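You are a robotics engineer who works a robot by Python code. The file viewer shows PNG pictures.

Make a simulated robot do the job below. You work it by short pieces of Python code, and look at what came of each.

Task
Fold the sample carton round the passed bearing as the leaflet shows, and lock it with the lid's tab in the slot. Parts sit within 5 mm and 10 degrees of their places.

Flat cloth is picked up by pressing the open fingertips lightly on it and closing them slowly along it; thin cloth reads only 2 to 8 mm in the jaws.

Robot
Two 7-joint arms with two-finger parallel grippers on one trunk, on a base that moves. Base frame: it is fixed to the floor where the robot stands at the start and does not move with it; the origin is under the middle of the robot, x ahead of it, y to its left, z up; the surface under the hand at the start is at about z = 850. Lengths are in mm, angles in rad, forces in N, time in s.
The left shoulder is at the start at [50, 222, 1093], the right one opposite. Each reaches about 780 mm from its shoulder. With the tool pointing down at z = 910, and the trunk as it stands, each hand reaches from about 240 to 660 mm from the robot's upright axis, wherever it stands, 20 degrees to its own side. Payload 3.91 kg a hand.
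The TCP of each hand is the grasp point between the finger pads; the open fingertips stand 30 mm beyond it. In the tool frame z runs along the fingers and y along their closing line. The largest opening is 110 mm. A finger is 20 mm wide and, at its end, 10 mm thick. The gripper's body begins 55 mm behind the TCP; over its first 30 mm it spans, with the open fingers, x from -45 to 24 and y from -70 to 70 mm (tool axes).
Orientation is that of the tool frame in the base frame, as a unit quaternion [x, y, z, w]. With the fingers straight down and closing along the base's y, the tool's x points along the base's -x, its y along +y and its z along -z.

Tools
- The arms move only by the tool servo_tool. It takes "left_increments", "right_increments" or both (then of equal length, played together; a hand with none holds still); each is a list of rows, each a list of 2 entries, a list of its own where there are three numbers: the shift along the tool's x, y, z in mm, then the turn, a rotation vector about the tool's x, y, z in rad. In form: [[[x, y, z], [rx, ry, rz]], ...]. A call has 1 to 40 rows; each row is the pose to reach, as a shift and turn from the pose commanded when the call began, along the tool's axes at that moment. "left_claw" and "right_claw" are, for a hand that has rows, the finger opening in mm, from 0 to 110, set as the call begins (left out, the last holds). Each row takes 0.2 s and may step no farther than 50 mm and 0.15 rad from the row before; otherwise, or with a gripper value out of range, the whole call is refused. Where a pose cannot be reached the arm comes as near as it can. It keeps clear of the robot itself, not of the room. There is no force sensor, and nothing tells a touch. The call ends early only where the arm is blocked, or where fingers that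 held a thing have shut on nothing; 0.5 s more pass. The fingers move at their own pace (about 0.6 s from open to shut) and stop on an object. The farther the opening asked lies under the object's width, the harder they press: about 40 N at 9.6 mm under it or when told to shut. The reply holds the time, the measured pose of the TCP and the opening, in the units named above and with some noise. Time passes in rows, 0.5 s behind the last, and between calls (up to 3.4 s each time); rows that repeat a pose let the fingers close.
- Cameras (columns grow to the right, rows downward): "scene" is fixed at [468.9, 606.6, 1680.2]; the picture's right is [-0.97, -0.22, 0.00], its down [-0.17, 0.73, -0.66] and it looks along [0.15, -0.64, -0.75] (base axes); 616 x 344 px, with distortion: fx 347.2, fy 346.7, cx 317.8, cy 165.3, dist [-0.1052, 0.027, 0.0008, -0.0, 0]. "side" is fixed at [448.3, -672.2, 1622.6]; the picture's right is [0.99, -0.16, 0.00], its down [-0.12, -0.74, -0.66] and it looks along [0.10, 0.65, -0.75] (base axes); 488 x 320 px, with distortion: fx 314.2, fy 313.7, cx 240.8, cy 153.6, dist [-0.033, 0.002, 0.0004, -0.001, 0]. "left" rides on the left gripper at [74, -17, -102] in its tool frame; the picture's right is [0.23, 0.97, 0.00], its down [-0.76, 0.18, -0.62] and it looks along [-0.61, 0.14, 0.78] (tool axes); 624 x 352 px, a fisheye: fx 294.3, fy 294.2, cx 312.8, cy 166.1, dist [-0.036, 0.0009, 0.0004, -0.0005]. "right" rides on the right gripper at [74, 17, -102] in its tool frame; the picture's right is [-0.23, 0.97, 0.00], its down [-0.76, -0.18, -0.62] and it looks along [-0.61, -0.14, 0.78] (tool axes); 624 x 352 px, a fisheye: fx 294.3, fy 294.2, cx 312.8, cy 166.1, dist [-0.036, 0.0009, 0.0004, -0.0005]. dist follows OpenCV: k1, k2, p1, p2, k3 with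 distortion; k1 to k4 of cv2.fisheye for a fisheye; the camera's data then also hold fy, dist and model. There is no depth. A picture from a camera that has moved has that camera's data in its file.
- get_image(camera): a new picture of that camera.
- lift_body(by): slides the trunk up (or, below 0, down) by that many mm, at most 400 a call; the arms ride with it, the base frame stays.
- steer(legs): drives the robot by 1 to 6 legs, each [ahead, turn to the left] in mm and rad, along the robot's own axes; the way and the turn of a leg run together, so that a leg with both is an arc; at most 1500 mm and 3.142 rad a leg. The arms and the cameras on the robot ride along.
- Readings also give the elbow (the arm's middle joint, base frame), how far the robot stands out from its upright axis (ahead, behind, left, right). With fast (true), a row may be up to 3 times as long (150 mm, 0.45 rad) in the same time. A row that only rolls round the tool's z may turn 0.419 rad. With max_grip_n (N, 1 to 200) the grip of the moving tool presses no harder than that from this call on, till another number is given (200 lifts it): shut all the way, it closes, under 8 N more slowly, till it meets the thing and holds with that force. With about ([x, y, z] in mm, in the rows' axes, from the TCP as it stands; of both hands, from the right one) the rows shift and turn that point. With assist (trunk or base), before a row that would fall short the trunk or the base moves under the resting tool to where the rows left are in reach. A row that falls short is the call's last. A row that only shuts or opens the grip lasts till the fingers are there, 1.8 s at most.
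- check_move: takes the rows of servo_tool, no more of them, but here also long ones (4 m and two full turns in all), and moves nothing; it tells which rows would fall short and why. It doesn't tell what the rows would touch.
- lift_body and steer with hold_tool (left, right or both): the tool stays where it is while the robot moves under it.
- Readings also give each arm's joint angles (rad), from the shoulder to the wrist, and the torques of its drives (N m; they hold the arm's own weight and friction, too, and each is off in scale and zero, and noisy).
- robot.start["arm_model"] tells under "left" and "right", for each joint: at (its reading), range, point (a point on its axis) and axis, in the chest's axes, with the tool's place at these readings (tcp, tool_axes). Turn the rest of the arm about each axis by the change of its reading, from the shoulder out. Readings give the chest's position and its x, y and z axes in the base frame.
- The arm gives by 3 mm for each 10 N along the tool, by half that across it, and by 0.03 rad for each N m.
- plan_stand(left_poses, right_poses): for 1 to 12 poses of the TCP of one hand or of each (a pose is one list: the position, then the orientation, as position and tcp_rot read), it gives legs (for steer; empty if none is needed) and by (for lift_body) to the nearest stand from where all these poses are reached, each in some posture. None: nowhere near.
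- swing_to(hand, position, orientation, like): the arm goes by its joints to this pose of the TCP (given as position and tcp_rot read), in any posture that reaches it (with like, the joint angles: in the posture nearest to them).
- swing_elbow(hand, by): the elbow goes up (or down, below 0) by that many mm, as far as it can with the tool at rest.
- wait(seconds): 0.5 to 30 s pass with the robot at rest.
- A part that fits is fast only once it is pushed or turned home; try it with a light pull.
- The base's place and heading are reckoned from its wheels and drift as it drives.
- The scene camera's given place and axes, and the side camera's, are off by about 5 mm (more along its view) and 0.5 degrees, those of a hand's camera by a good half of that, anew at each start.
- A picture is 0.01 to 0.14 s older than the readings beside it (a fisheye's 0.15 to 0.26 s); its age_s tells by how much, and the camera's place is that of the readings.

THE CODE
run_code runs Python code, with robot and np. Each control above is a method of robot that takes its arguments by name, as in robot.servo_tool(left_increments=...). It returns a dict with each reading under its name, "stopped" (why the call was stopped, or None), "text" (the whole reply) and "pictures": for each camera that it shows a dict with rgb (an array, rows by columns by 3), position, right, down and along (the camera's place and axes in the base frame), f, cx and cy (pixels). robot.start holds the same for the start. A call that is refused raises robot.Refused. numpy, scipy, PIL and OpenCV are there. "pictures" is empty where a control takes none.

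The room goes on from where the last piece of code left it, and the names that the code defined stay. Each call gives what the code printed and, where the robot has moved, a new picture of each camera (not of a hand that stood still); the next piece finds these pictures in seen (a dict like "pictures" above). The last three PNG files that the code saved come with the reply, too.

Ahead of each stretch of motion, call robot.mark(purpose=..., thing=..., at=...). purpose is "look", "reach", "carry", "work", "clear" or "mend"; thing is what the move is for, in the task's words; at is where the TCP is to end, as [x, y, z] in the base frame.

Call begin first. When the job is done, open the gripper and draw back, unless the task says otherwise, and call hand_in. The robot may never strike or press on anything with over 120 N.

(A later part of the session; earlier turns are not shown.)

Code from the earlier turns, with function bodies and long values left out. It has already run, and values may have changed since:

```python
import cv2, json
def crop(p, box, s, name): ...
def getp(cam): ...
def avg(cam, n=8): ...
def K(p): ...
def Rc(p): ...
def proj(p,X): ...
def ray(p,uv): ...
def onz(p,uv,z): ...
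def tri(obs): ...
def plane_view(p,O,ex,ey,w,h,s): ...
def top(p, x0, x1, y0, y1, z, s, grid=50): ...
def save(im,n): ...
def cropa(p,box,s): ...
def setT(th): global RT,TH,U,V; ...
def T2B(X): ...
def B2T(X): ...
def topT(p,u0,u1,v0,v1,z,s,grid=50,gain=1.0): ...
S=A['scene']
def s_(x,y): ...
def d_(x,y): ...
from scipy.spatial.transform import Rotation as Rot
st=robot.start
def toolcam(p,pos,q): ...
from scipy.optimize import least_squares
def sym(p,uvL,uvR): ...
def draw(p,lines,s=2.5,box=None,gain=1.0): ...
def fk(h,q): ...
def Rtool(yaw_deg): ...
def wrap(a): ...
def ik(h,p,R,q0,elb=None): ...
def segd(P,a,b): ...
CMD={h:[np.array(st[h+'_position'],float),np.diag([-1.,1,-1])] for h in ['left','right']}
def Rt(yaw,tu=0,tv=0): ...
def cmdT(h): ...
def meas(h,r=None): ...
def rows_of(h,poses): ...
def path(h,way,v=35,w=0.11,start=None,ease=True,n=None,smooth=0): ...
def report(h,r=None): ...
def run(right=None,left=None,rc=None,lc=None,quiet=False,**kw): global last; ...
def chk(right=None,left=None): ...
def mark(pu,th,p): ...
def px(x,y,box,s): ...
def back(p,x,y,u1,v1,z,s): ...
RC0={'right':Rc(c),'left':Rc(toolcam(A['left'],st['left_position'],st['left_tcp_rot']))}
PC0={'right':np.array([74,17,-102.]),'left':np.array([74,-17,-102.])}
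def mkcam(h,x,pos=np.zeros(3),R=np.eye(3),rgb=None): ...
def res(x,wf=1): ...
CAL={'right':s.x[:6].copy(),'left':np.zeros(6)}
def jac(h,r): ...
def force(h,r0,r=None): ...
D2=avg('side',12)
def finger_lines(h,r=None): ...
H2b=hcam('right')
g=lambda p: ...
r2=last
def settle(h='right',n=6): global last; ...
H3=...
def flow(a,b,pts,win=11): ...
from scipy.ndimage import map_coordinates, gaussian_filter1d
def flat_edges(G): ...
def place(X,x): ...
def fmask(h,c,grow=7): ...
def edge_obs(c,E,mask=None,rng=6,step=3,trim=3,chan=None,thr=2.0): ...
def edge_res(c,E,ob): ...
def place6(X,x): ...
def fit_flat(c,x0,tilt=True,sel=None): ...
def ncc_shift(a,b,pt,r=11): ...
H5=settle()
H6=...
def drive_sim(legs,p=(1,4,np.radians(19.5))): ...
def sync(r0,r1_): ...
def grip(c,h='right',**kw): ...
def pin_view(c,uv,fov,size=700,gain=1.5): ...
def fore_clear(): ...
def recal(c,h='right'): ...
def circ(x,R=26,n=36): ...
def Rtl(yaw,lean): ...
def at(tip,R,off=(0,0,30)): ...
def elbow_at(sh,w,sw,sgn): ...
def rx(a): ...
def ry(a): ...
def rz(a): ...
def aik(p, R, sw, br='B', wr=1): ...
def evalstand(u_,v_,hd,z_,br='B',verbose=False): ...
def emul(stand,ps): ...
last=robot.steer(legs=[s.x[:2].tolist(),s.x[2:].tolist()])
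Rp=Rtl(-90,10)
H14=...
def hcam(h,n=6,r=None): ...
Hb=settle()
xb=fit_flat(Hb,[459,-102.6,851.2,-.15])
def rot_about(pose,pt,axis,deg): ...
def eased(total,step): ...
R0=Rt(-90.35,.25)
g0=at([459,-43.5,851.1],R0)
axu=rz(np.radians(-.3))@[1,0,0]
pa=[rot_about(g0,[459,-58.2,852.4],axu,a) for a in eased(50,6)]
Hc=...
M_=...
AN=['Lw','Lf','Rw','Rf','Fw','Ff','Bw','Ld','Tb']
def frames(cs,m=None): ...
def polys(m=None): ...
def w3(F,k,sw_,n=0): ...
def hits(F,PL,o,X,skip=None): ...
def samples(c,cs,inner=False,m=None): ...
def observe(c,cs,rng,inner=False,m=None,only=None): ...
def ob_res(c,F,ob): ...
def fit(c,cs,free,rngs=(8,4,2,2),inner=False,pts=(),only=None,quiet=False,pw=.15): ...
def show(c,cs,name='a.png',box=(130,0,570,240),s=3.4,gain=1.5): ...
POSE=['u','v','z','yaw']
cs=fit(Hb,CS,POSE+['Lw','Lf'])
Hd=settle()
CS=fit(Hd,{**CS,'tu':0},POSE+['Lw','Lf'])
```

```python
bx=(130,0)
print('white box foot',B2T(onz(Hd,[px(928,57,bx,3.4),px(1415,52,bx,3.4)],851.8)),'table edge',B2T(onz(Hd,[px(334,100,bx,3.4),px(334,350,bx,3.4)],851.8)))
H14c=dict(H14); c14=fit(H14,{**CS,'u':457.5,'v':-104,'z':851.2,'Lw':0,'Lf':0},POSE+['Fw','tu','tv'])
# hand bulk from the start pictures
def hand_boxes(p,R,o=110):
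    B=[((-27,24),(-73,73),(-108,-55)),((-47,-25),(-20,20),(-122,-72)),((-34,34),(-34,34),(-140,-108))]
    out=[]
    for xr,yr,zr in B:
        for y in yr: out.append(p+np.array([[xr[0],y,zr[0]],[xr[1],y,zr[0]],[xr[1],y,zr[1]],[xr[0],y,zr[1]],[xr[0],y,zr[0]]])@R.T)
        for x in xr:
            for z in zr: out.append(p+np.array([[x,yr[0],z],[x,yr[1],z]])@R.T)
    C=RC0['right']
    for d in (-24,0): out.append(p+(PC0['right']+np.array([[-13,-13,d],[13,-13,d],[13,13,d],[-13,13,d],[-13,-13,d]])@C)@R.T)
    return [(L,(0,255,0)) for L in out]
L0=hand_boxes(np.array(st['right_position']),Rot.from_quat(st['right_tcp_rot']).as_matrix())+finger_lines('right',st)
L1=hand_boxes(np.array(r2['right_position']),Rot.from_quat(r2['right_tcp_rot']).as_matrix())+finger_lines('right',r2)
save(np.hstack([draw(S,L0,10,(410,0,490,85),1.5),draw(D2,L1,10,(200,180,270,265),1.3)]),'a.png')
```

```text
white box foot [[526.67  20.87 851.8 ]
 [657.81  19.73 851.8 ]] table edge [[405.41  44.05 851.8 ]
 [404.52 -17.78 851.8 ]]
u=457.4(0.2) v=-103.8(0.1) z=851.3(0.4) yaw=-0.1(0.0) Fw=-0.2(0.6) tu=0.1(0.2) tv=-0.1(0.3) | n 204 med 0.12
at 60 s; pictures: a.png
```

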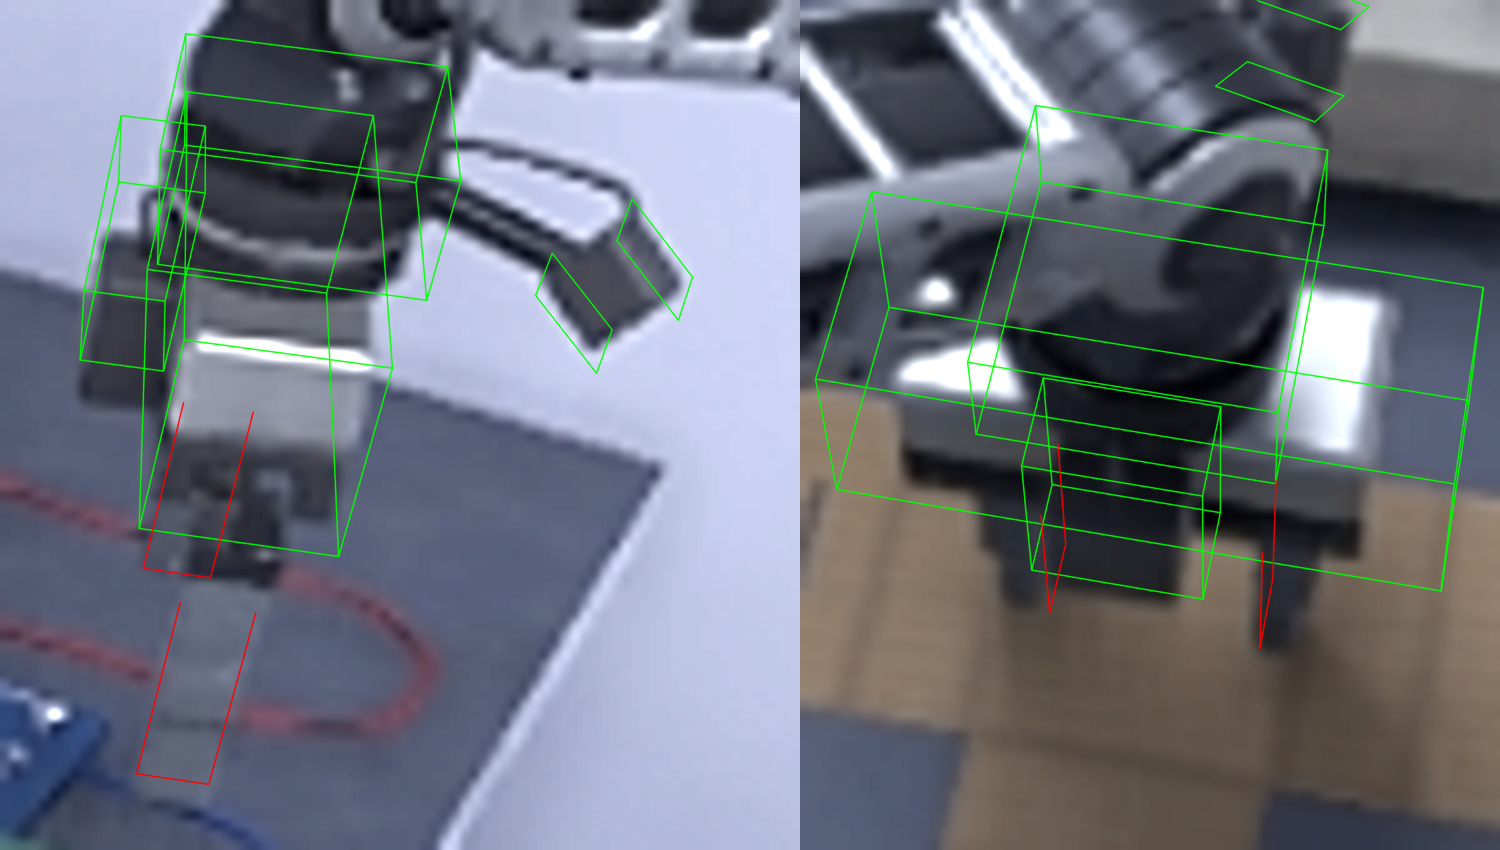

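```python
def boxpts(xr,yr,zr,st_=6):
    gs=[np.linspace(*r_,max(2,int(abs(r_[1]-r_[0])/st_)+1)) for r_ in (xr,yr,zr)]
    P=np.stack(np.meshgrid(*gs,indexing='ij'),-1).reshape(-1,3)
    return P[np.any([np.isin(P[:,i],r_) for i,r_ in enumerate((xr,yr,zr))],0)]
def hand_pts(h='right',o=90):
    a=np.linspace(0,2*np.pi,24,endpoint=False)
    body=[boxpts((-27,24),(-56,56),(-102,-55)),boxpts((-46,-25),(-20,20),(-100,-58))]+[np.c_[r_*np.cos(a),r_*np.sin(a),np.full(24,z)] for z,r_ in ((-103,34),(-120,36),(-140,36),(-165,42),(-190,45),(-210,38),(-222,15))]
    body.append(PC0[h]+boxpts((-12,12),(-12,12),(-25,0))@RC0[h]); body.append(np.linspace([34,0,-128],PC0[h]+[5,0,-12],8)); body.append(np.linspace([34,0,-142],PC0[h]+[5,0,-36],8))
    fing=[boxpts((-10,10),(s*o/2,s*(o/2+t)),zr,4) for s in (-1,1) for t,zr in ((10,(8,30)),(15,(-55,8)))]
    return np.vstack(body),np.vstack(fing)
def dbox(P,lo,hi):
    d=np.maximum(np.array(lo)-P,P-np.array(hi)); return np.linalg.norm(np.maximum(d,0),axis=1)+np.minimum(d.max(1),0)
OBS={'table':lambda P:dbox(P,[404,-900,820],[960,1100,851]),'white':lambda P:dbox(P,[526,19,850],[658,120,920]),'gauge':lambda P:dbox(P,[555,50,900],[650,86,1064]),
 'green':lambda P:dbox((P-[477,-270,0])@rz(np.radians(7.2)),[0,-100,850],[132,0,916]),'spindle':lambda P:dbox(P,[525,-337,900],[575,-287,976]),'TB':lambda P:(715-P[:,0])*.866+(P[:,2]-850)*.5}
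def clear(pa,h='right',o=90,cs=None):
    b,f=hand_pts(h,o); B=np.vstack([p+b@R.T for p,R in pa]); Fg=np.vstack([p+f@R.T for p,R in pa])
    print('body',{k:int(fn(B).min()) for k,fn in OBS.items()},'fingers',{k:round(float(fn(Fg).min()),1) for k,fn in OBS.items() if fn(Fg).min()<30})
def side_pose(sg,s,h,tilt,cs=None,da=0):
    """tip s mm outside the side crease (sg=+1 left), h above the card's plane; tilt>0 leans the hand to the right"""
    cs=cs or CS; B=rz(np.radians(cs['yaw']))
    return at(np.array([cs['u'],cs['v'],cs['z']])+B@[da,sg*(M_['b']+s),h],B@Rt(-90.1,tilt+.25))
CS.update(z=851.5,v=-102.0,Lw=18.5,Lf=0)
pa=path('right',[side_pose(1,14,13,20),side_pose(1,17.5,10,-47)],w=.125)
clear(pa,o=88)
if chk(pa):
    mark('reach','left side wall of the sample carton',pa[-1][0])
    run(pa); He=settle(); CS=fit(He,CS,POSE+['Lw']); show(He,CS)
```

```text
body {'table': 33, 'white': 10, 'gauge': 39, 'green': 75, 'spindle': 70, 'TB': 199} fingers {'table': 2.6, 'white': 7.9}
check: every row is in reach
right t 63.6 pos [459.22 -19.11 880.9 ] err [ 0.1  -1.06 -1.16] rot err deg [-0.27 -0.15 -0.14] open 88.2 stopped None
   q [1.21, -0.161, -1.864, 0.908, -1.929, 1.972, -0.253] tau [13.12, -2.12, 3.79, -0.7, -0.18, 0.75, 0.03] elbow [ 371.58 -129.92 1125.7 ] chest [20.4, -37.5, 1232.0]
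u=458.7(0.2) v=-108.4(0.6) z=850.6(0.1) yaw=0.5(0.2) Lw=15.1(0.3) | n 121 med 0.28
at 64 s; pictures: scene, right, side, a.png
```

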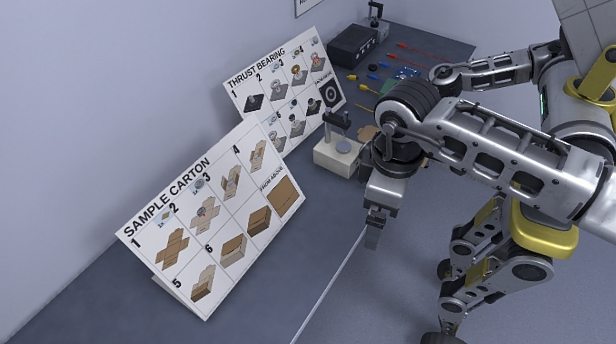

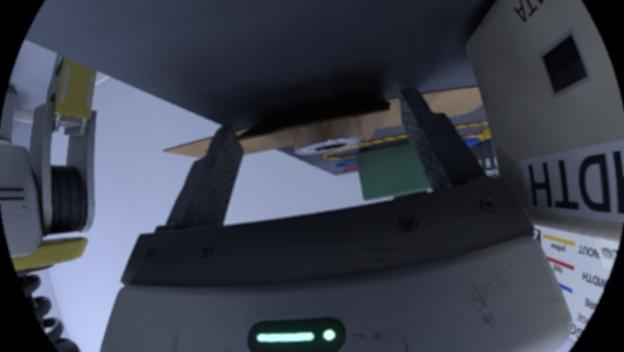

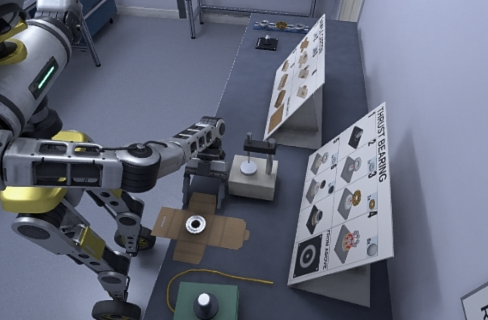

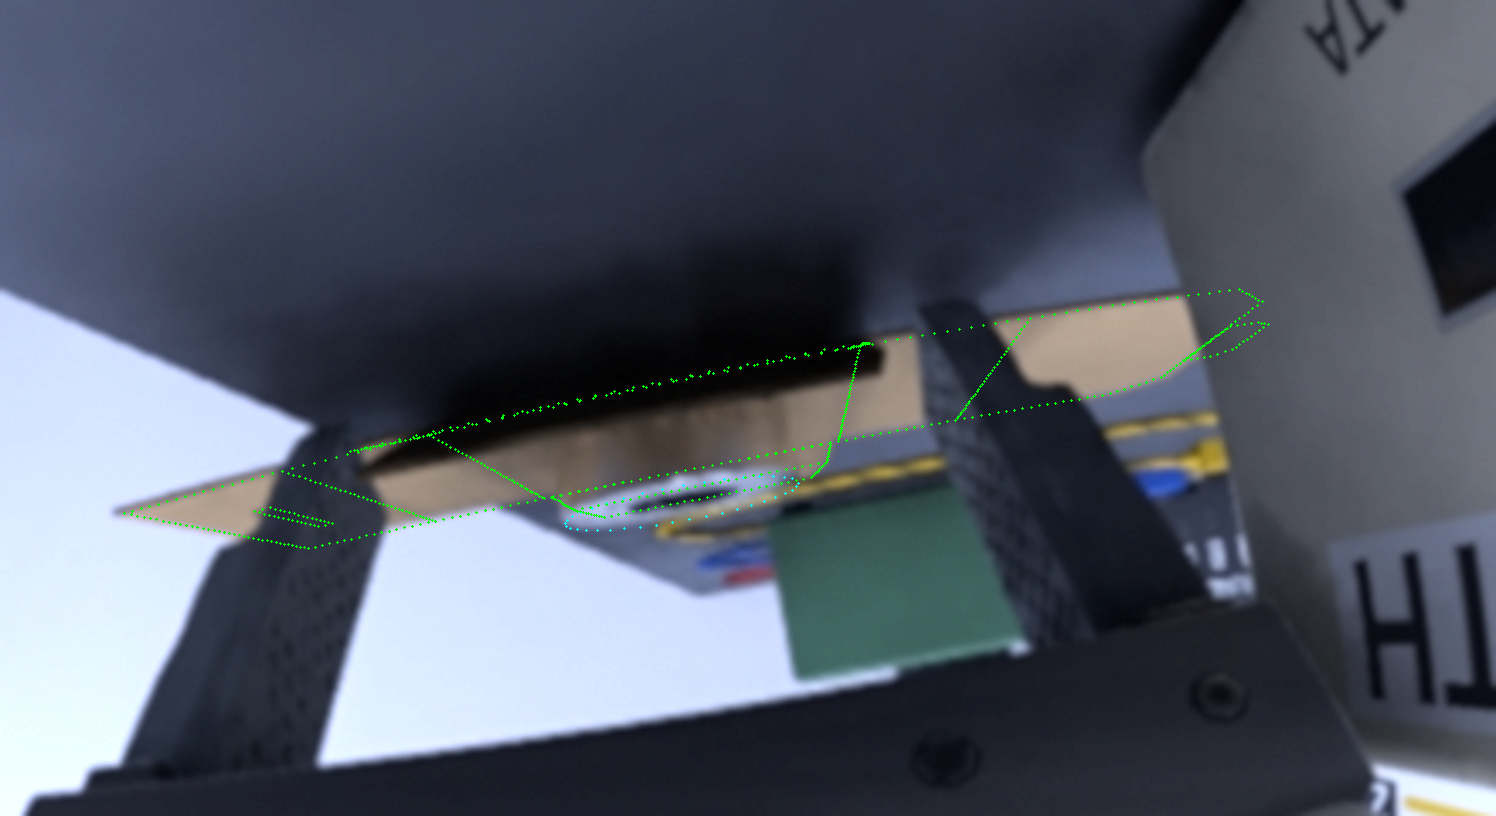

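```python
CS.update(u=459.,v=-102.,z=851.5,yaw=0.,Lw=18.5,Lf=0)
ce=fit(He,CS,['z','Lw','u'],only=['Fw','Ff','Bw','Ld'],pts=[('Lf',(25,-34),px(882,370,bx,3.4)),('Lf',(25,34),px(370,468,bx,3.4))])
grip(60,max_grip_n=20)
assert 75<last['right_opening']<78.5
g0=cmdT('right'); tot=104
pa=[rot_about(g0,[459,-57.4,851.9],[1,0,0],a) for a in eased(tot,7)]
pa=[(p+[0,0,.7*a/tot],R) for (p,R),a in zip(pa,eased(tot,7))]
clear(pa,o=77)
if chk(pa):
    mark('work','left side wall of the sample carton',pa[-1][0])
    run(pa); Hf=settle(); cf=fit(Hf,{**CS,'Lw':122,'z':852.5},POSE+['Lw','tu']); show(Hf,cf)
```

```text
z=850.8(0.1) Lw=20.5(0.3) u=458.9(0.3) | n 55 med 0.28
right t 64.8 pos [459.15 -18.92 880.8 ] err [ 0.03 -0.87 -1.26] rot err deg [-0.14 -0.24 -0.18] open 76.3 stopped None
   q [1.21, -0.159, -1.862, 0.909, -1.929, 1.97, -0.253] tau [13.57, -2.08, 3.9, -0.38, -0.1, 0.66, -0.02] elbow [ 371.58 -129.92 1125.7 ] chest [20.5, -37.4, 1232.0]
body {'table': 25, 'white': 10, 'gauge': 39, 'green': 27, 'spindle': 32, 'TB': 193} fingers {'table': 4.6, 'white': 13.4}
check: every row is in reach
right t 68.6 pos [458.42 -97.15 882.3 ] err [-0.69 -0.97 -1.19] rot err deg [-0.11  0.09 -0.  ] open 76.3 stopped None
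   q [0.717, 0.97, -1.274, 1.67, -0.993, 0.641, -1.417] tau [9.14, 4.19, 5.37, 1.22, 0.21, -0.12, -0.16] elbow [ 279.96 -450.27 1102.  ] chest [20.3, -37.2, 1232.5]
u=460.0(0.1) v=-101.2(0.1) z=851.7(0.1) yaw=0.7(0.0) Lw=119.6(0.3) tu=0.6(0.3) | n 191 med 0.17
at 69 s; pictures: scene, right, side, a.png
```

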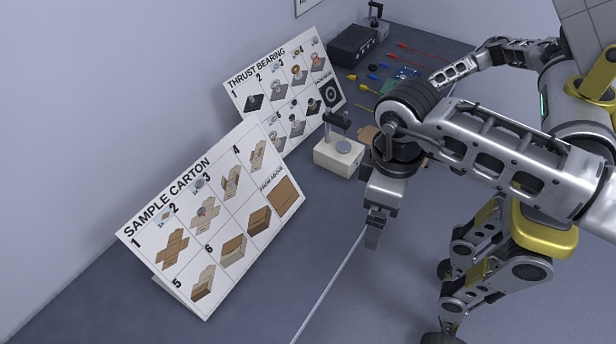

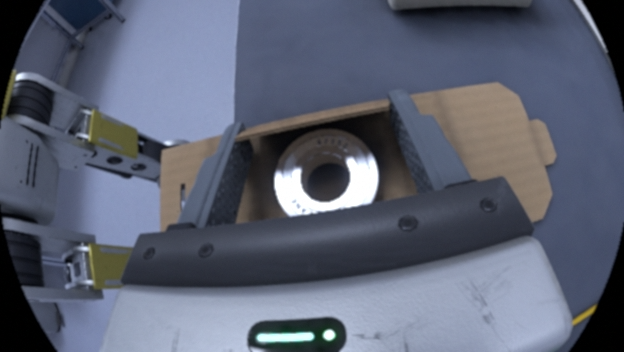

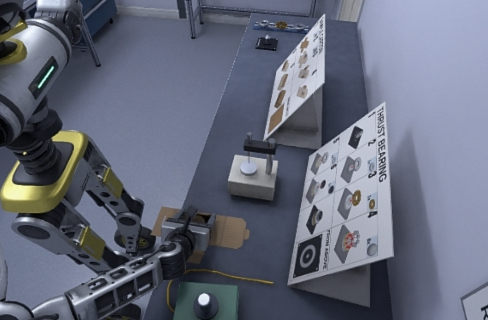

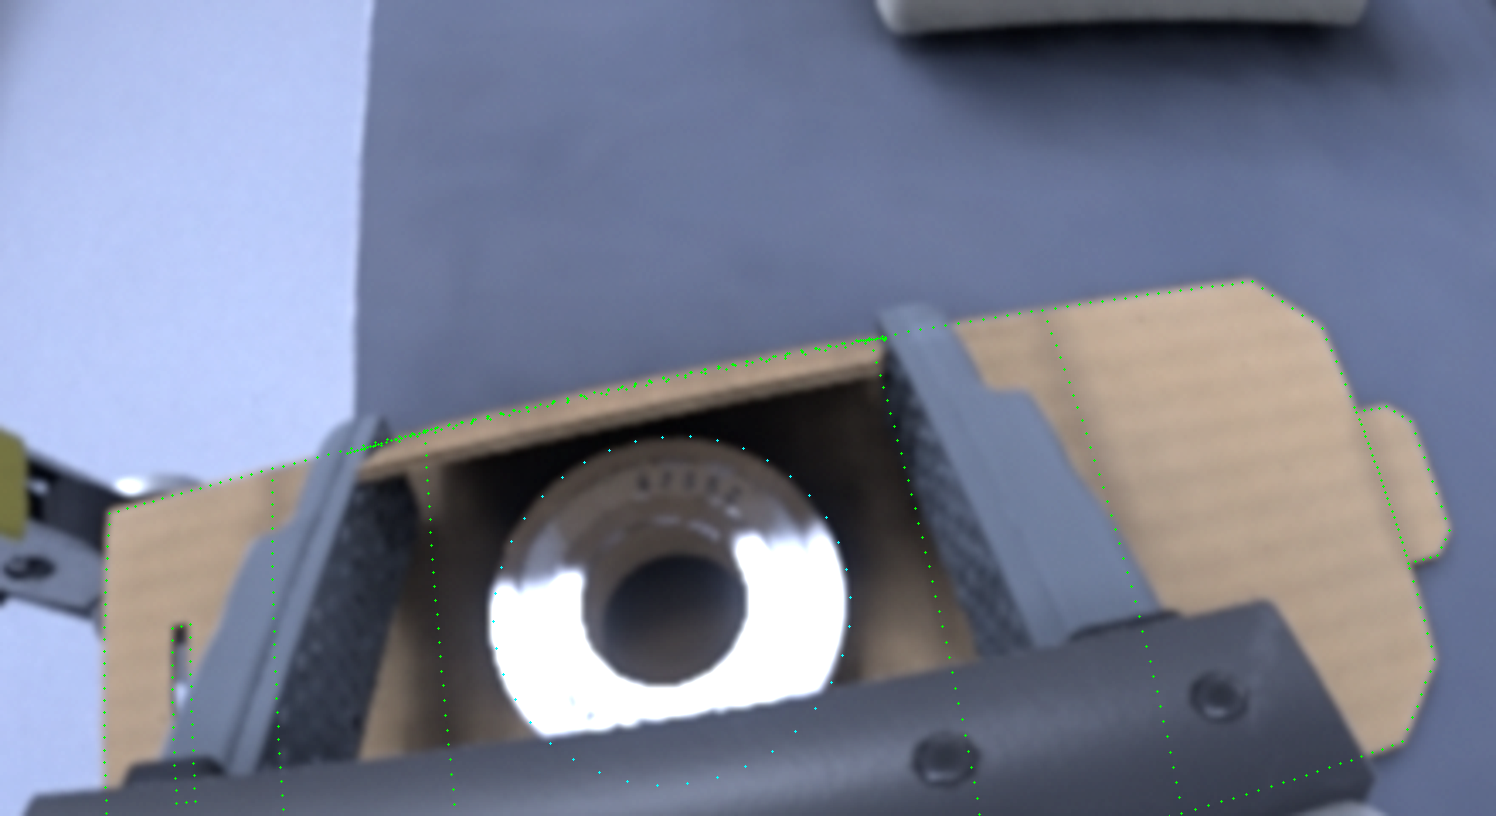

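```python
mark('clear','left side wall of the sample carton',cmdT('right')[0])
grip(90,quiet=True); Hg=settle()
CS=fit(Hg,{**cf,'Lw':90,'tu':0},POSE+['Lw'],rngs=(14,8,4,2,2)); show(Hg,CS);
```

```text
u=460.0(0.1) v=-101.1(0.1) z=852.9(0.1) yaw=0.6(0.0) Lw=31.7(0.4) | n 129 med 0.14
at 70 s; pictures: scene, right, side, a.png
```

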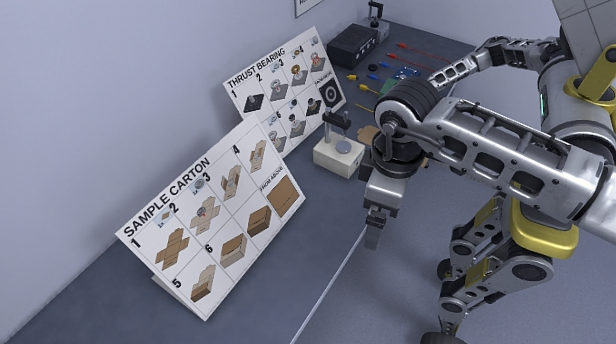

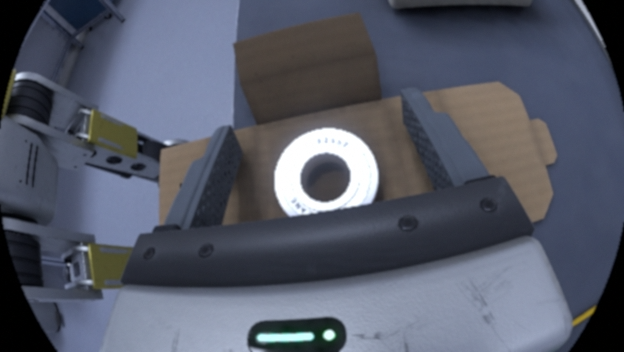

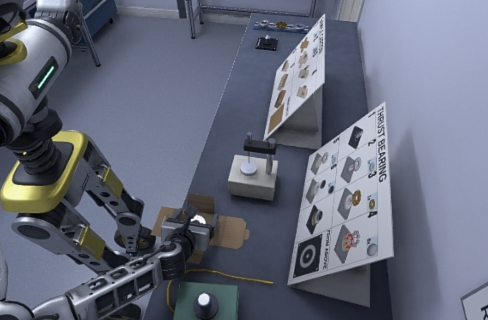

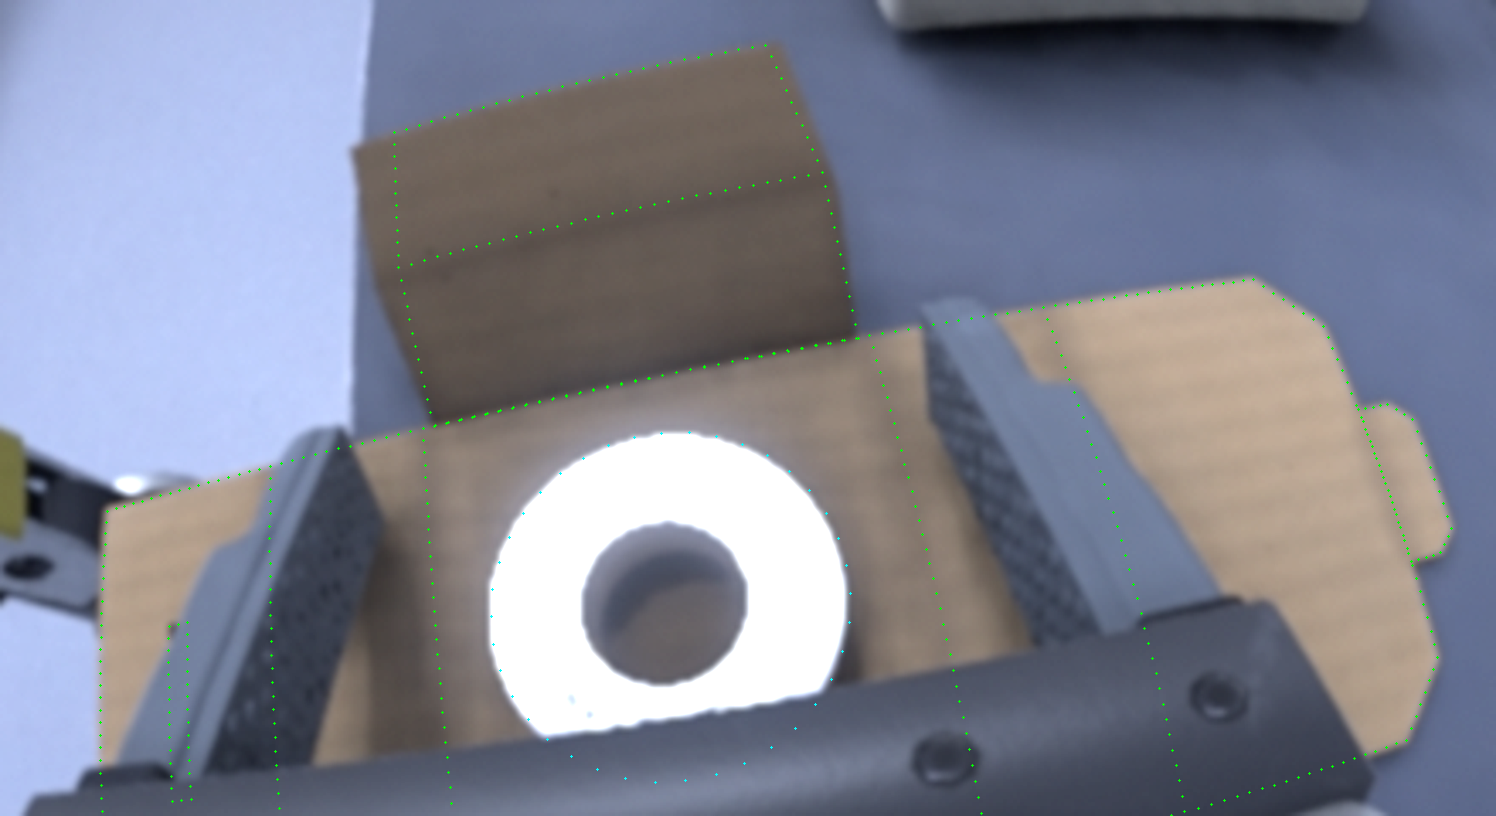

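```python
CS=fit(Hg,{**CS,'Lw':60},POSE+['Lw','Lf'],rngs=(4,2,2),pts=[('Lf',(25,-34),px(780,42,bx,3.4)),('Lf',(25,34),px(351,147,bx,3.4))])
last=robot.wait(seconds=2); Hg2=hcam('right')
CS=fit(Hg2,CS,POSE+['Lw','Lf'],rngs=(4,2,2)); show(Hg2,CS);
```

```text
u=459.9(0.1) v=-101.1(0.1) z=852.9(0.1) yaw=0.6(0.0) Lw=66.9(0.7) Lf=-28.0(1.6) | n 159 med 0.18
u=459.8(0.1) v=-101.0(0.1) z=852.7(0.1) yaw=0.8(0.0) Lw=67.0(0.6) Lf=-27.3(1.8) | n 160 med 0.16
at 72 s; pictures: scene, side, a.png
```

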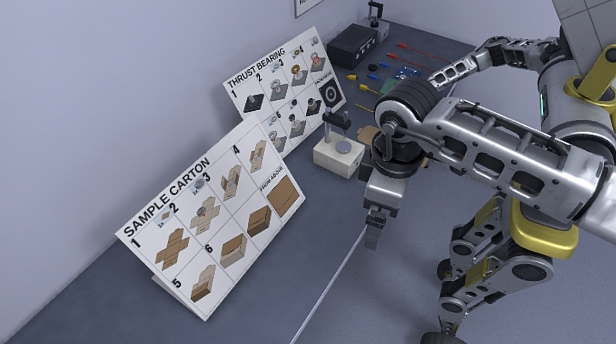

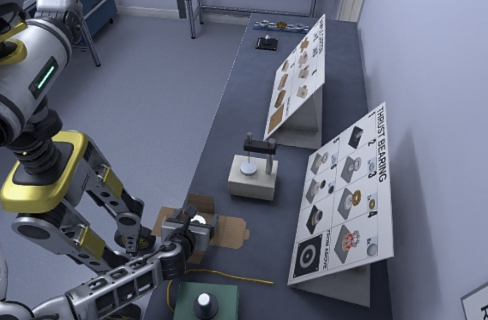

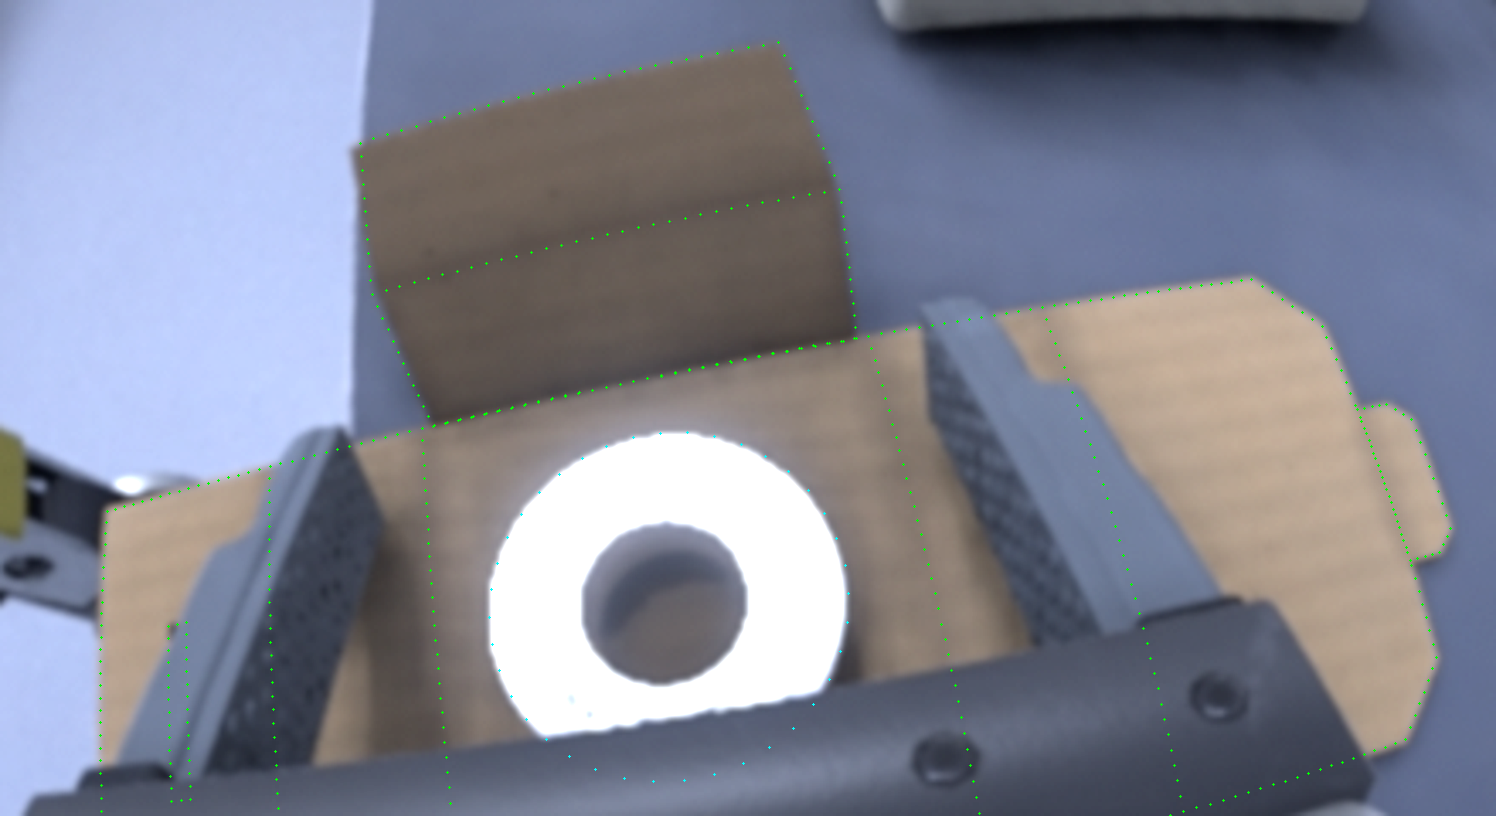

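```python
M_['ho']=0.
def frames(cs,m=None):
    m=m or M_; ho=m['ho']
    B=rz(np.radians(cs['yaw']))@rx(np.radians(cs['tu']))@ry(np.radians(cs['tv'])); o=np.array([cs['u'],cs['v'],cs['z']]); F={'base':(o,B)}
    for az,d0,chain in ((90,m['b'],[('Lw',m['hs']),('Lf',0)]),(-90,m['b'],[('Rw',m['hs']),('Rf',0)]),(180,m['a'],[('Fw',m['hf']),('Ff',0)]),(0,m['a'],[('Bw',m['hb']),('Ld',m['ll']),('Tb',0)])):
        R=B@rz(np.radians(az)); p=o+R[:,0]*d0
        for k,l in chain:
            p=p+ho*R[:,2]; R=R@ry(-np.radians(cs[k])); p=p-ho*R[:,2]; F[k]=(p,R); p=p+R[:,0]*l
    return F
H2c,H3c,H5c,H6c=[recal(c) for c in (H2b,H3,H5,H6)]
Z={**CS,'Lw':0,'Lf':0,'yaw':.2}
VS=[(H2c,{**Z,'u':565.5,'v':-120.8,'z':851.7},[]),(H3c,{**Z,'u':562,'v':-119,'z':850},[]),(H6c,{**Z,'u':453.6,'v':-102.5,'z':850},[]),(H14,c14,[]),(Hb,{**cs,'Lw':0,'Lf':0},[]),
    (Hc,{**Z,'u':459.3,'v':-101.4,'yaw':0,'Lw':50},['Lw']),(Hd,{**Z,'u':459.1,'v':-101.5,'yaw':0,'Lw':19},['Lw']),(Hg,{**CS,'Lw':62,'Lf':0},['Lw'])]
mk=['ho','t','W','sw','ft','fs','ff','ll','tl','tw','s0','s1']
def unpack(x):
    m={**M_,**dict(zip(mk,x))}; i=len(mk); out=[]
    for c,s0,fr in VS:
        ks=POSE+['tu','tv']+fr; out.append({**s0,**dict(zip(ks,x[i:i+len(ks)]))}); i+=len(ks)
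    return m,out
x=np.r_[[M_[k] for k in mk],np.concatenate([[s0[k] for k in POSE+['tu','tv']+fr] for c,s0,fr in VS])]; x[0]=-.01
for rng in (6,3,2):
    m,ss=unpack(x); obs=[observe(v[0],s_,rng,m=m) for v,s_ in zip(VS,ss)]
    def f(x):
        m,ss=unpack(x); return np.concatenate([np.r_[ob_res(v[0],frames(s_,m),o),s_['tu']*2,s_['tv']*2] for v,s_,o in zip(VS,ss,obs)])
    s=least_squares(f,x,loss='soft_l1',f_scale=.3,max_nfev=15); x=s.x
m,ss=unpack(x); print({k:round(float(m[k]),2) for k in mk},np.median(np.abs(s.fun)))
for s_ in ss: print({k:round(float(s_[k]),1) for k in POSE+['tu','tv','Lw']})
M_.update(m); CS=ss[-1]; show(Hg,CS)
Dg=avg('side',10); Lg=hcam('left',10)
save(np.hstack([cropa(Dg,(145,175,225,255),9),np.clip(cropa(Lg,(30,0,110,80),9)*1.6,0,255).astype(np.uint8)]),'b.png')
```

```text
{'ho': -4.33, 't': -1.0, 'W': 45.01, 'sw': 36.4, 'ft': 33.15, 'fs': 21.55, 'ff': 40.75, 'll': 54.41, 'tl': 15.22, 'tw': 17.29, 's0': 18.49, 's1': 24.53} 0.13844628171892703
{'u': 566.2, 'v': -120.1, 'z': 853.5, 'yaw': 0.3, 'tu': 0.8, 'tv': -0.1, 'Lw': 0.0}
{'u': 561.6, 'v': -118.1, 'z': 851.9, 'yaw': 0.3, 'tu': 0.6, 'tv': -0.2, 'Lw': 0.0}
{'u': 452.7, 'v': -101.5, 'z': 851.5, 'yaw': 0.5, 'tu': -0.6, 'tv': -1.0, 'Lw': 0.0}
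{'u': 456.4, 'v': -103.9, 'z': 853.4, 'yaw': 0.0, 'tu': 1.4, 'tv': -1.0, 'Lw': 0.0}
{'u': 459.7, 'v': -101.1, 'z': 853.1, 'yaw': -0.3, 'tu': 0.1, 'tv': 0.2, 'Lw': 0.0}
{'u': 460.5, 'v': -102.1, 'z': 854.7, 'yaw': 0.0, 'tu': 0.2, 'tv': 0.1, 'Lw': 43.9}
{'u': 461.1, 'v': -102.0, 'z': 854.6, 'yaw': 0.1, 'tu': 0.1, 'tv': 0.4, 'Lw': 14.9}
{'u': 462.0, 'v': -102.2, 'z': 855.2, 'yaw': 1.0, 'tu': 0.4, 'tv': 0.6, 'Lw': 49.3}
at 72 s; pictures: a.png, b.png
```

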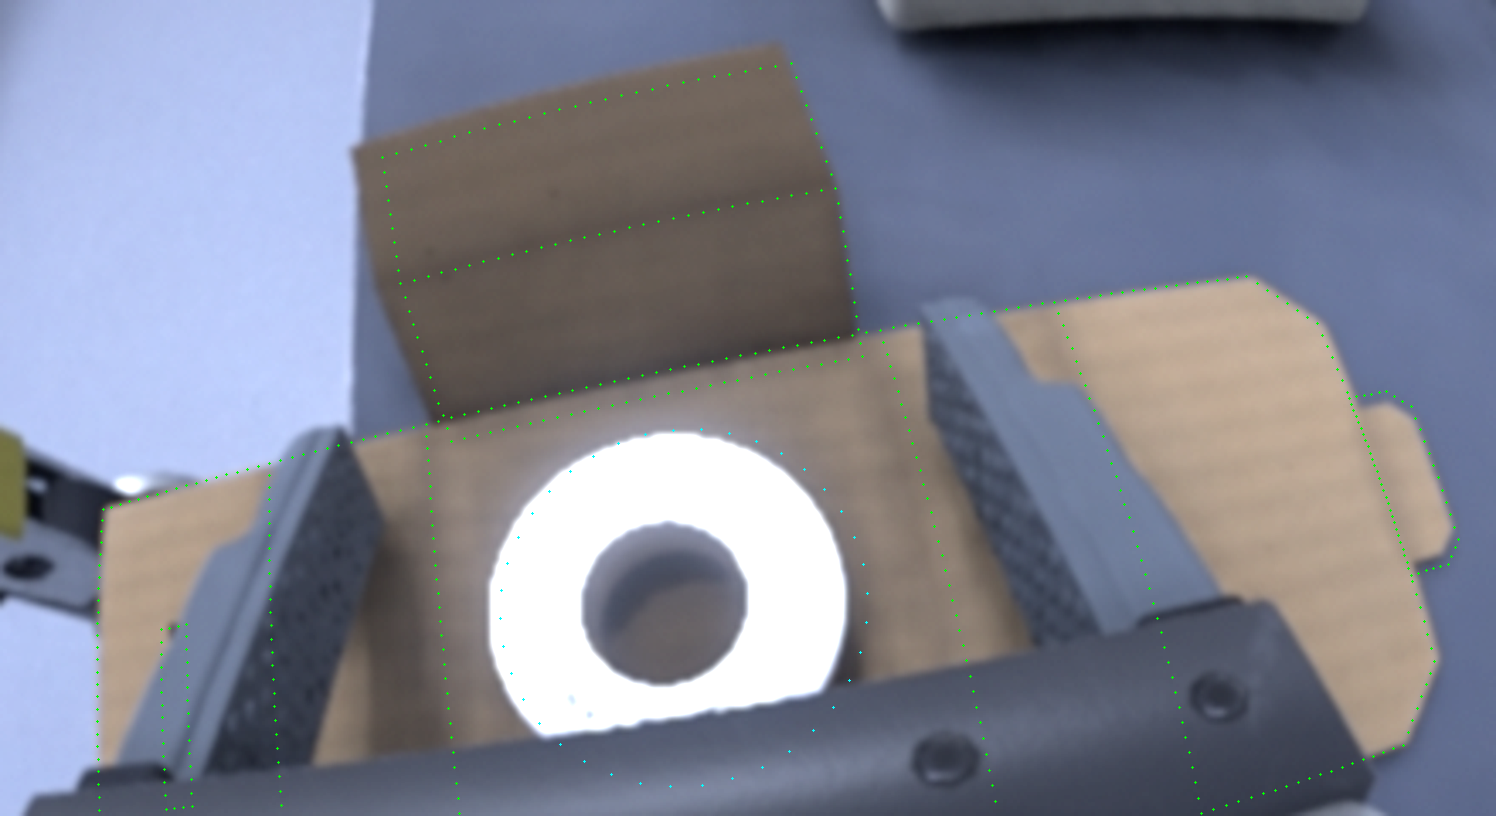

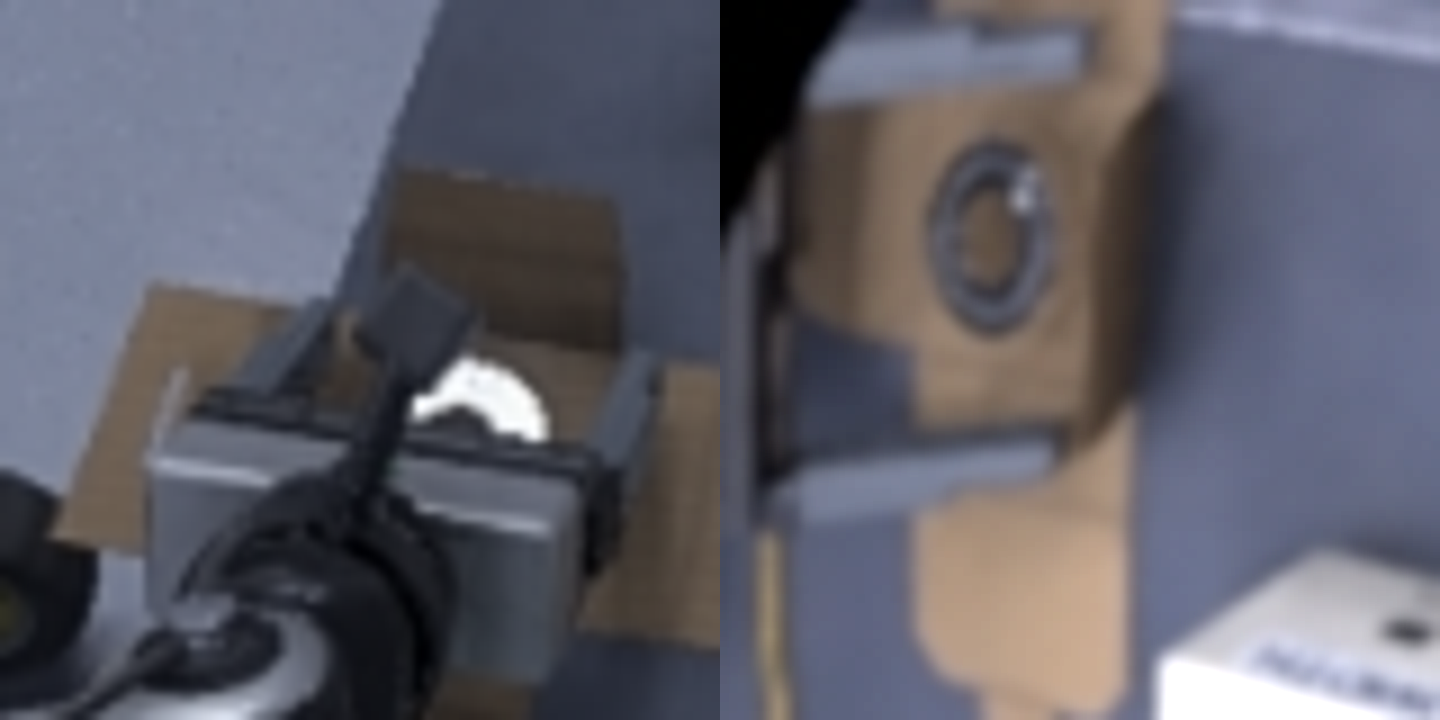

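```python
M_=dict(b=44.6,a=40.4,sw=38.3,hs=29.7,fs=25.,ft=34.,W=44.7,hf=31.9,ff=41.0,hb=32.8,ll=58.2,tl=13.1,tw=14.9,t=1.4,s0=18.9,s1=23.3,sl=16.8,ho=0.)
CS.update(u=459.9,v=-101.1,z=852.9,yaw=.6,tu=0,tv=0,Lw=63,Lf=0)
PT=[('Lf',(25,-34),px(780,42,bx,3.4)),('Lf',(25,34),px(351,147,bx,3.4)),('Lf',(0,38.3),px(374,283,bx,3.4)),('Lf',(0,-38.3),px(839,186,bx,3.4))]
for ho in (.8,0,-.8):
    M_['ho']=ho; c_=fit(Hg,CS,POSE+['Lw'],rngs=(6,3,2),pts=PT); print(np.array([proj(Hg,T2B(w3(frames(c_),k,s_)))-uv for k,s_,uv in PT]).round(1).tolist())
M_['ho']=0.
CS.update(z=851.5,v=-102.)
pa=path('right',[side_pose(-1,-30,14,35),side_pose(-1,14.7,8,0),side_pose(-1,14.7,1.2,0)],w=.125,v=20,smooth=1)
clear(pa)
if chk(pa):
    mark('reach','right side wall of the sample carton',pa[-1][0])
    run(pa); Hh=settle(); CS=fit(Hh,CS,POSE); show(Hh,CS,box=(70,0,570,240),s=3); print('cam height',Hh['position'][2]-CS['z'])
```

```text
u=460.0(0.1) v=-101.0(0.1) z=852.7(0.1) yaw=0.6(0.0) Lw=66.4(0.3) | n 151 med 0.19
[[2.8, -0.3], [-2.9, 0.7], [-0.5, 1.2], [0.1, -1.0]]
u=460.0(0.1) v=-101.0(0.1) z=852.7(0.1) yaw=0.6(0.0) Lw=63.0(0.3) | n 159 med 0.18
[[2.0, -0.3], [-1.2, 0.0], [0.4, 1.2], [-0.2, -0.7]]
u=459.9(0.1) v=-101.1(0.1) z=852.8(0.1) yaw=0.7(0.0) Lw=59.7(0.4) | n 159 med 0.19
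[[0.9, -0.2], [-0.1, -0.3], [0.9, 1.3], [-0.9, -0.4]]
body {'table': 31, 'white': 119, 'gauge': 130, 'green': 36, 'spindle': 31, 'TB': 195} fingers {'table': 1.7}
check: every row is in reach
right t 74.6 pos [ 458.41 -162.71  882.6 ] err [-2.11 -1.29 -0.1 ] rot err deg [-0.13 -0.23  0.03] open 90.3 stopped None
   q [1.225, 0.843, -1.681, 1.84, -1.901, 1.283, -0.36] tau [11.08, 1.39, 5.49, 0.65, 0.03, -0.13, -0.05] elbow [ 345.04 -413.86 1158.1 ] chest [20.2, -37.9, 1234.4]
u=459.8(0.1) v=-102.5(0.1) z=851.2(0.1) yaw=0.4(0.0) | n 198 med 0.14
cam height 136.10800716701954
at 75 s; pictures: scene, right, side, a.png
```

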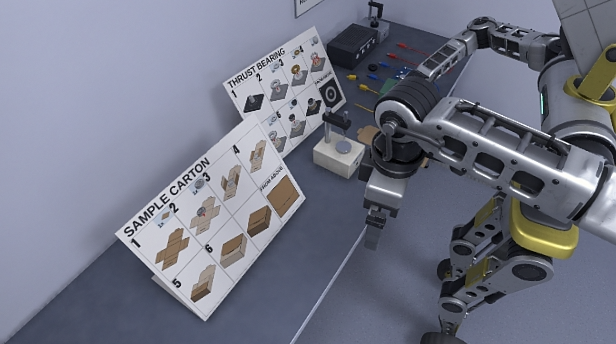

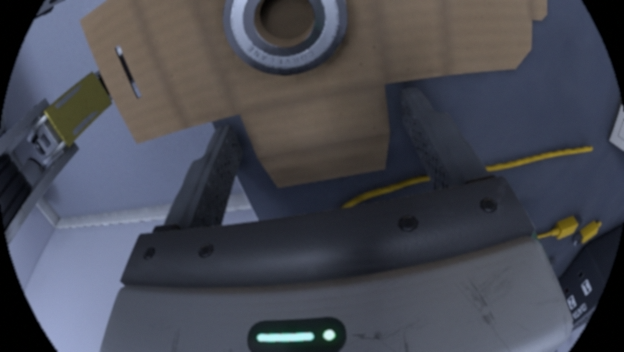

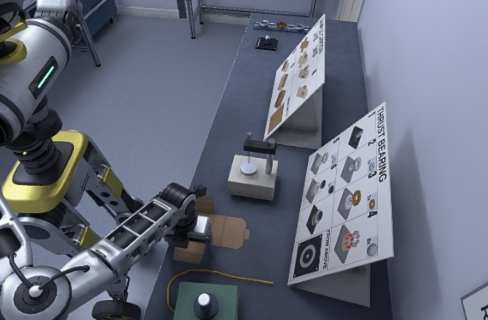

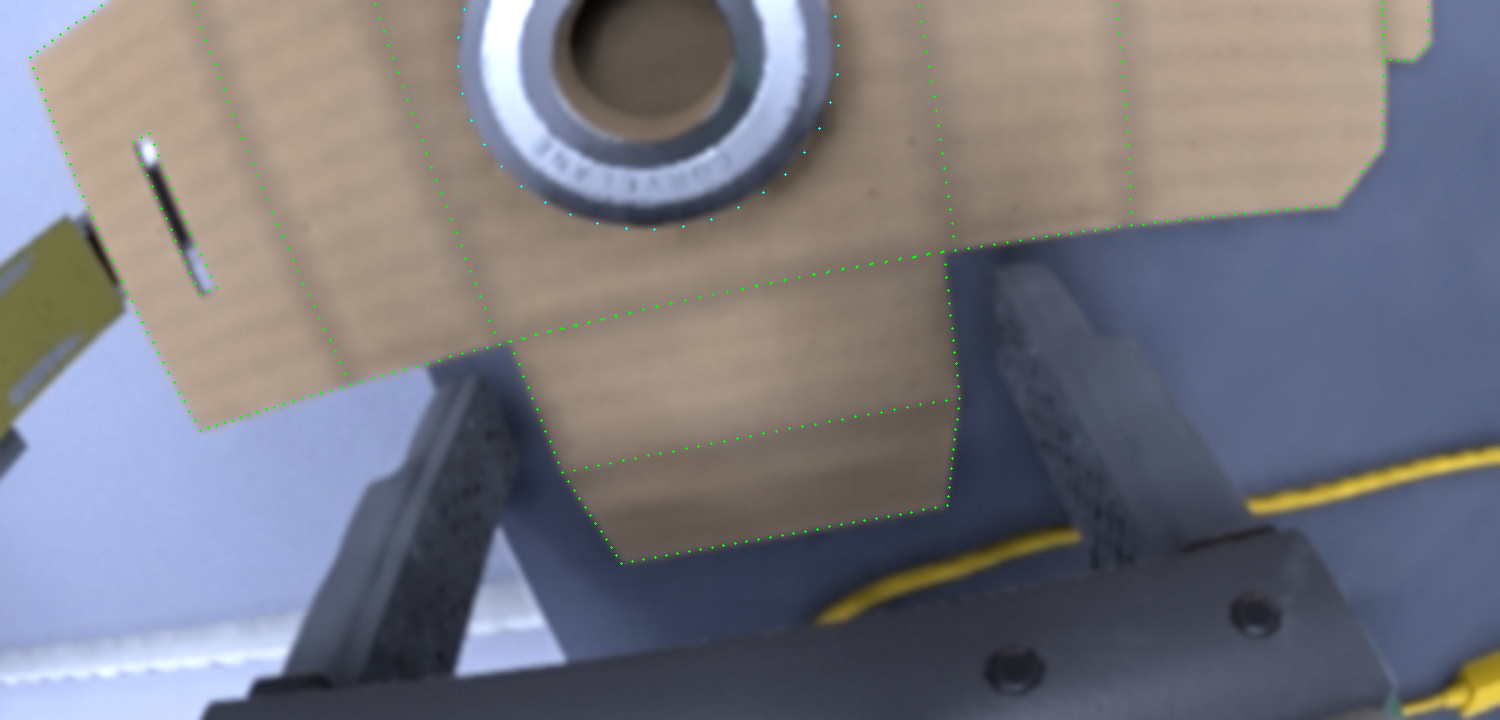

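```python
run([side_pose(-1,14.5,-1.4,0)],quiet=True)
grip(60,max_grip_n=12); print(last['chest axes'])
assert 75<last['right_opening']<78.5
g0=side_pose(-1,14.5,-.5,0); axu=rz(np.radians(CS['yaw']))@[1,0,0]; tot=-48
pa=[rot_about(g0,frames(CS)['Rw'][0]+[0,0,.2],axu,a) for a in eased(tot,6)]
clear(pa,o=77)
if chk(pa):
    mark('work','right side wall of the sample carton',pa[-1][0])
    run(pa); last=robot.wait(seconds=15); Hi=hcam('right'); Di=avg('side',8)
    grip(88,quiet=True); Hj=settle(); Dj=avg('side',8)
    show(Hi,{**CS,'Rw':48},'a.png'); show(Hj,{**CS,'Rw':19},'b.png')
    save(np.hstack([cropa(Di,(145,195,225,275),9),cropa(Dj,(145,195,225,275),9)]),'c.png')
```

```text
right t 77.1 pos [ 459.04 -162.7   881.2 ] err [-1.2  -0.97  1.35] rot err deg [-0.22 -0.16  0.19] open 76.6 stopped None
   q [1.223, 0.84, -1.682, 1.833, -1.902, 1.281, -0.363] tau [10.24, 1.02, 4.98, 0.5, 0.12, -0.11, -0.04] elbow [ 347.2  -412.78 1160.1 ] chest [20.1, -37.8, 1234.4]
[[0.9841, -0.1774, 0.0002], [0.1774, 0.9841, -0.0001], [-0.0002, 0.0001, 1.0]]
body {'table': 30, 'white': 33, 'gauge': 63, 'green': 70, 'spindle': 94, 'TB': 198} fingers {'table': -0.0}
check: every row is in reach
right t 79.5 pos [ 459.8  -135.49  880.7 ] err [-0.24 -0.37 -1.22] rot err deg [-0.37 -0.22 -0.1 ] open 76.3 stopped None
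   q [1.358, 0.195, -2.054, 1.382, -1.813, 1.855, -0.12] tau [13.52, -0.26, 4.4, -1.14, -0.27, 0.74, 0.06] elbow [ 405.22 -236.29 1160.8 ] chest [18.5, -37.3, 1232.5]
at 96 s; pictures: scene, right, side, a.png, b.png, c.png
```

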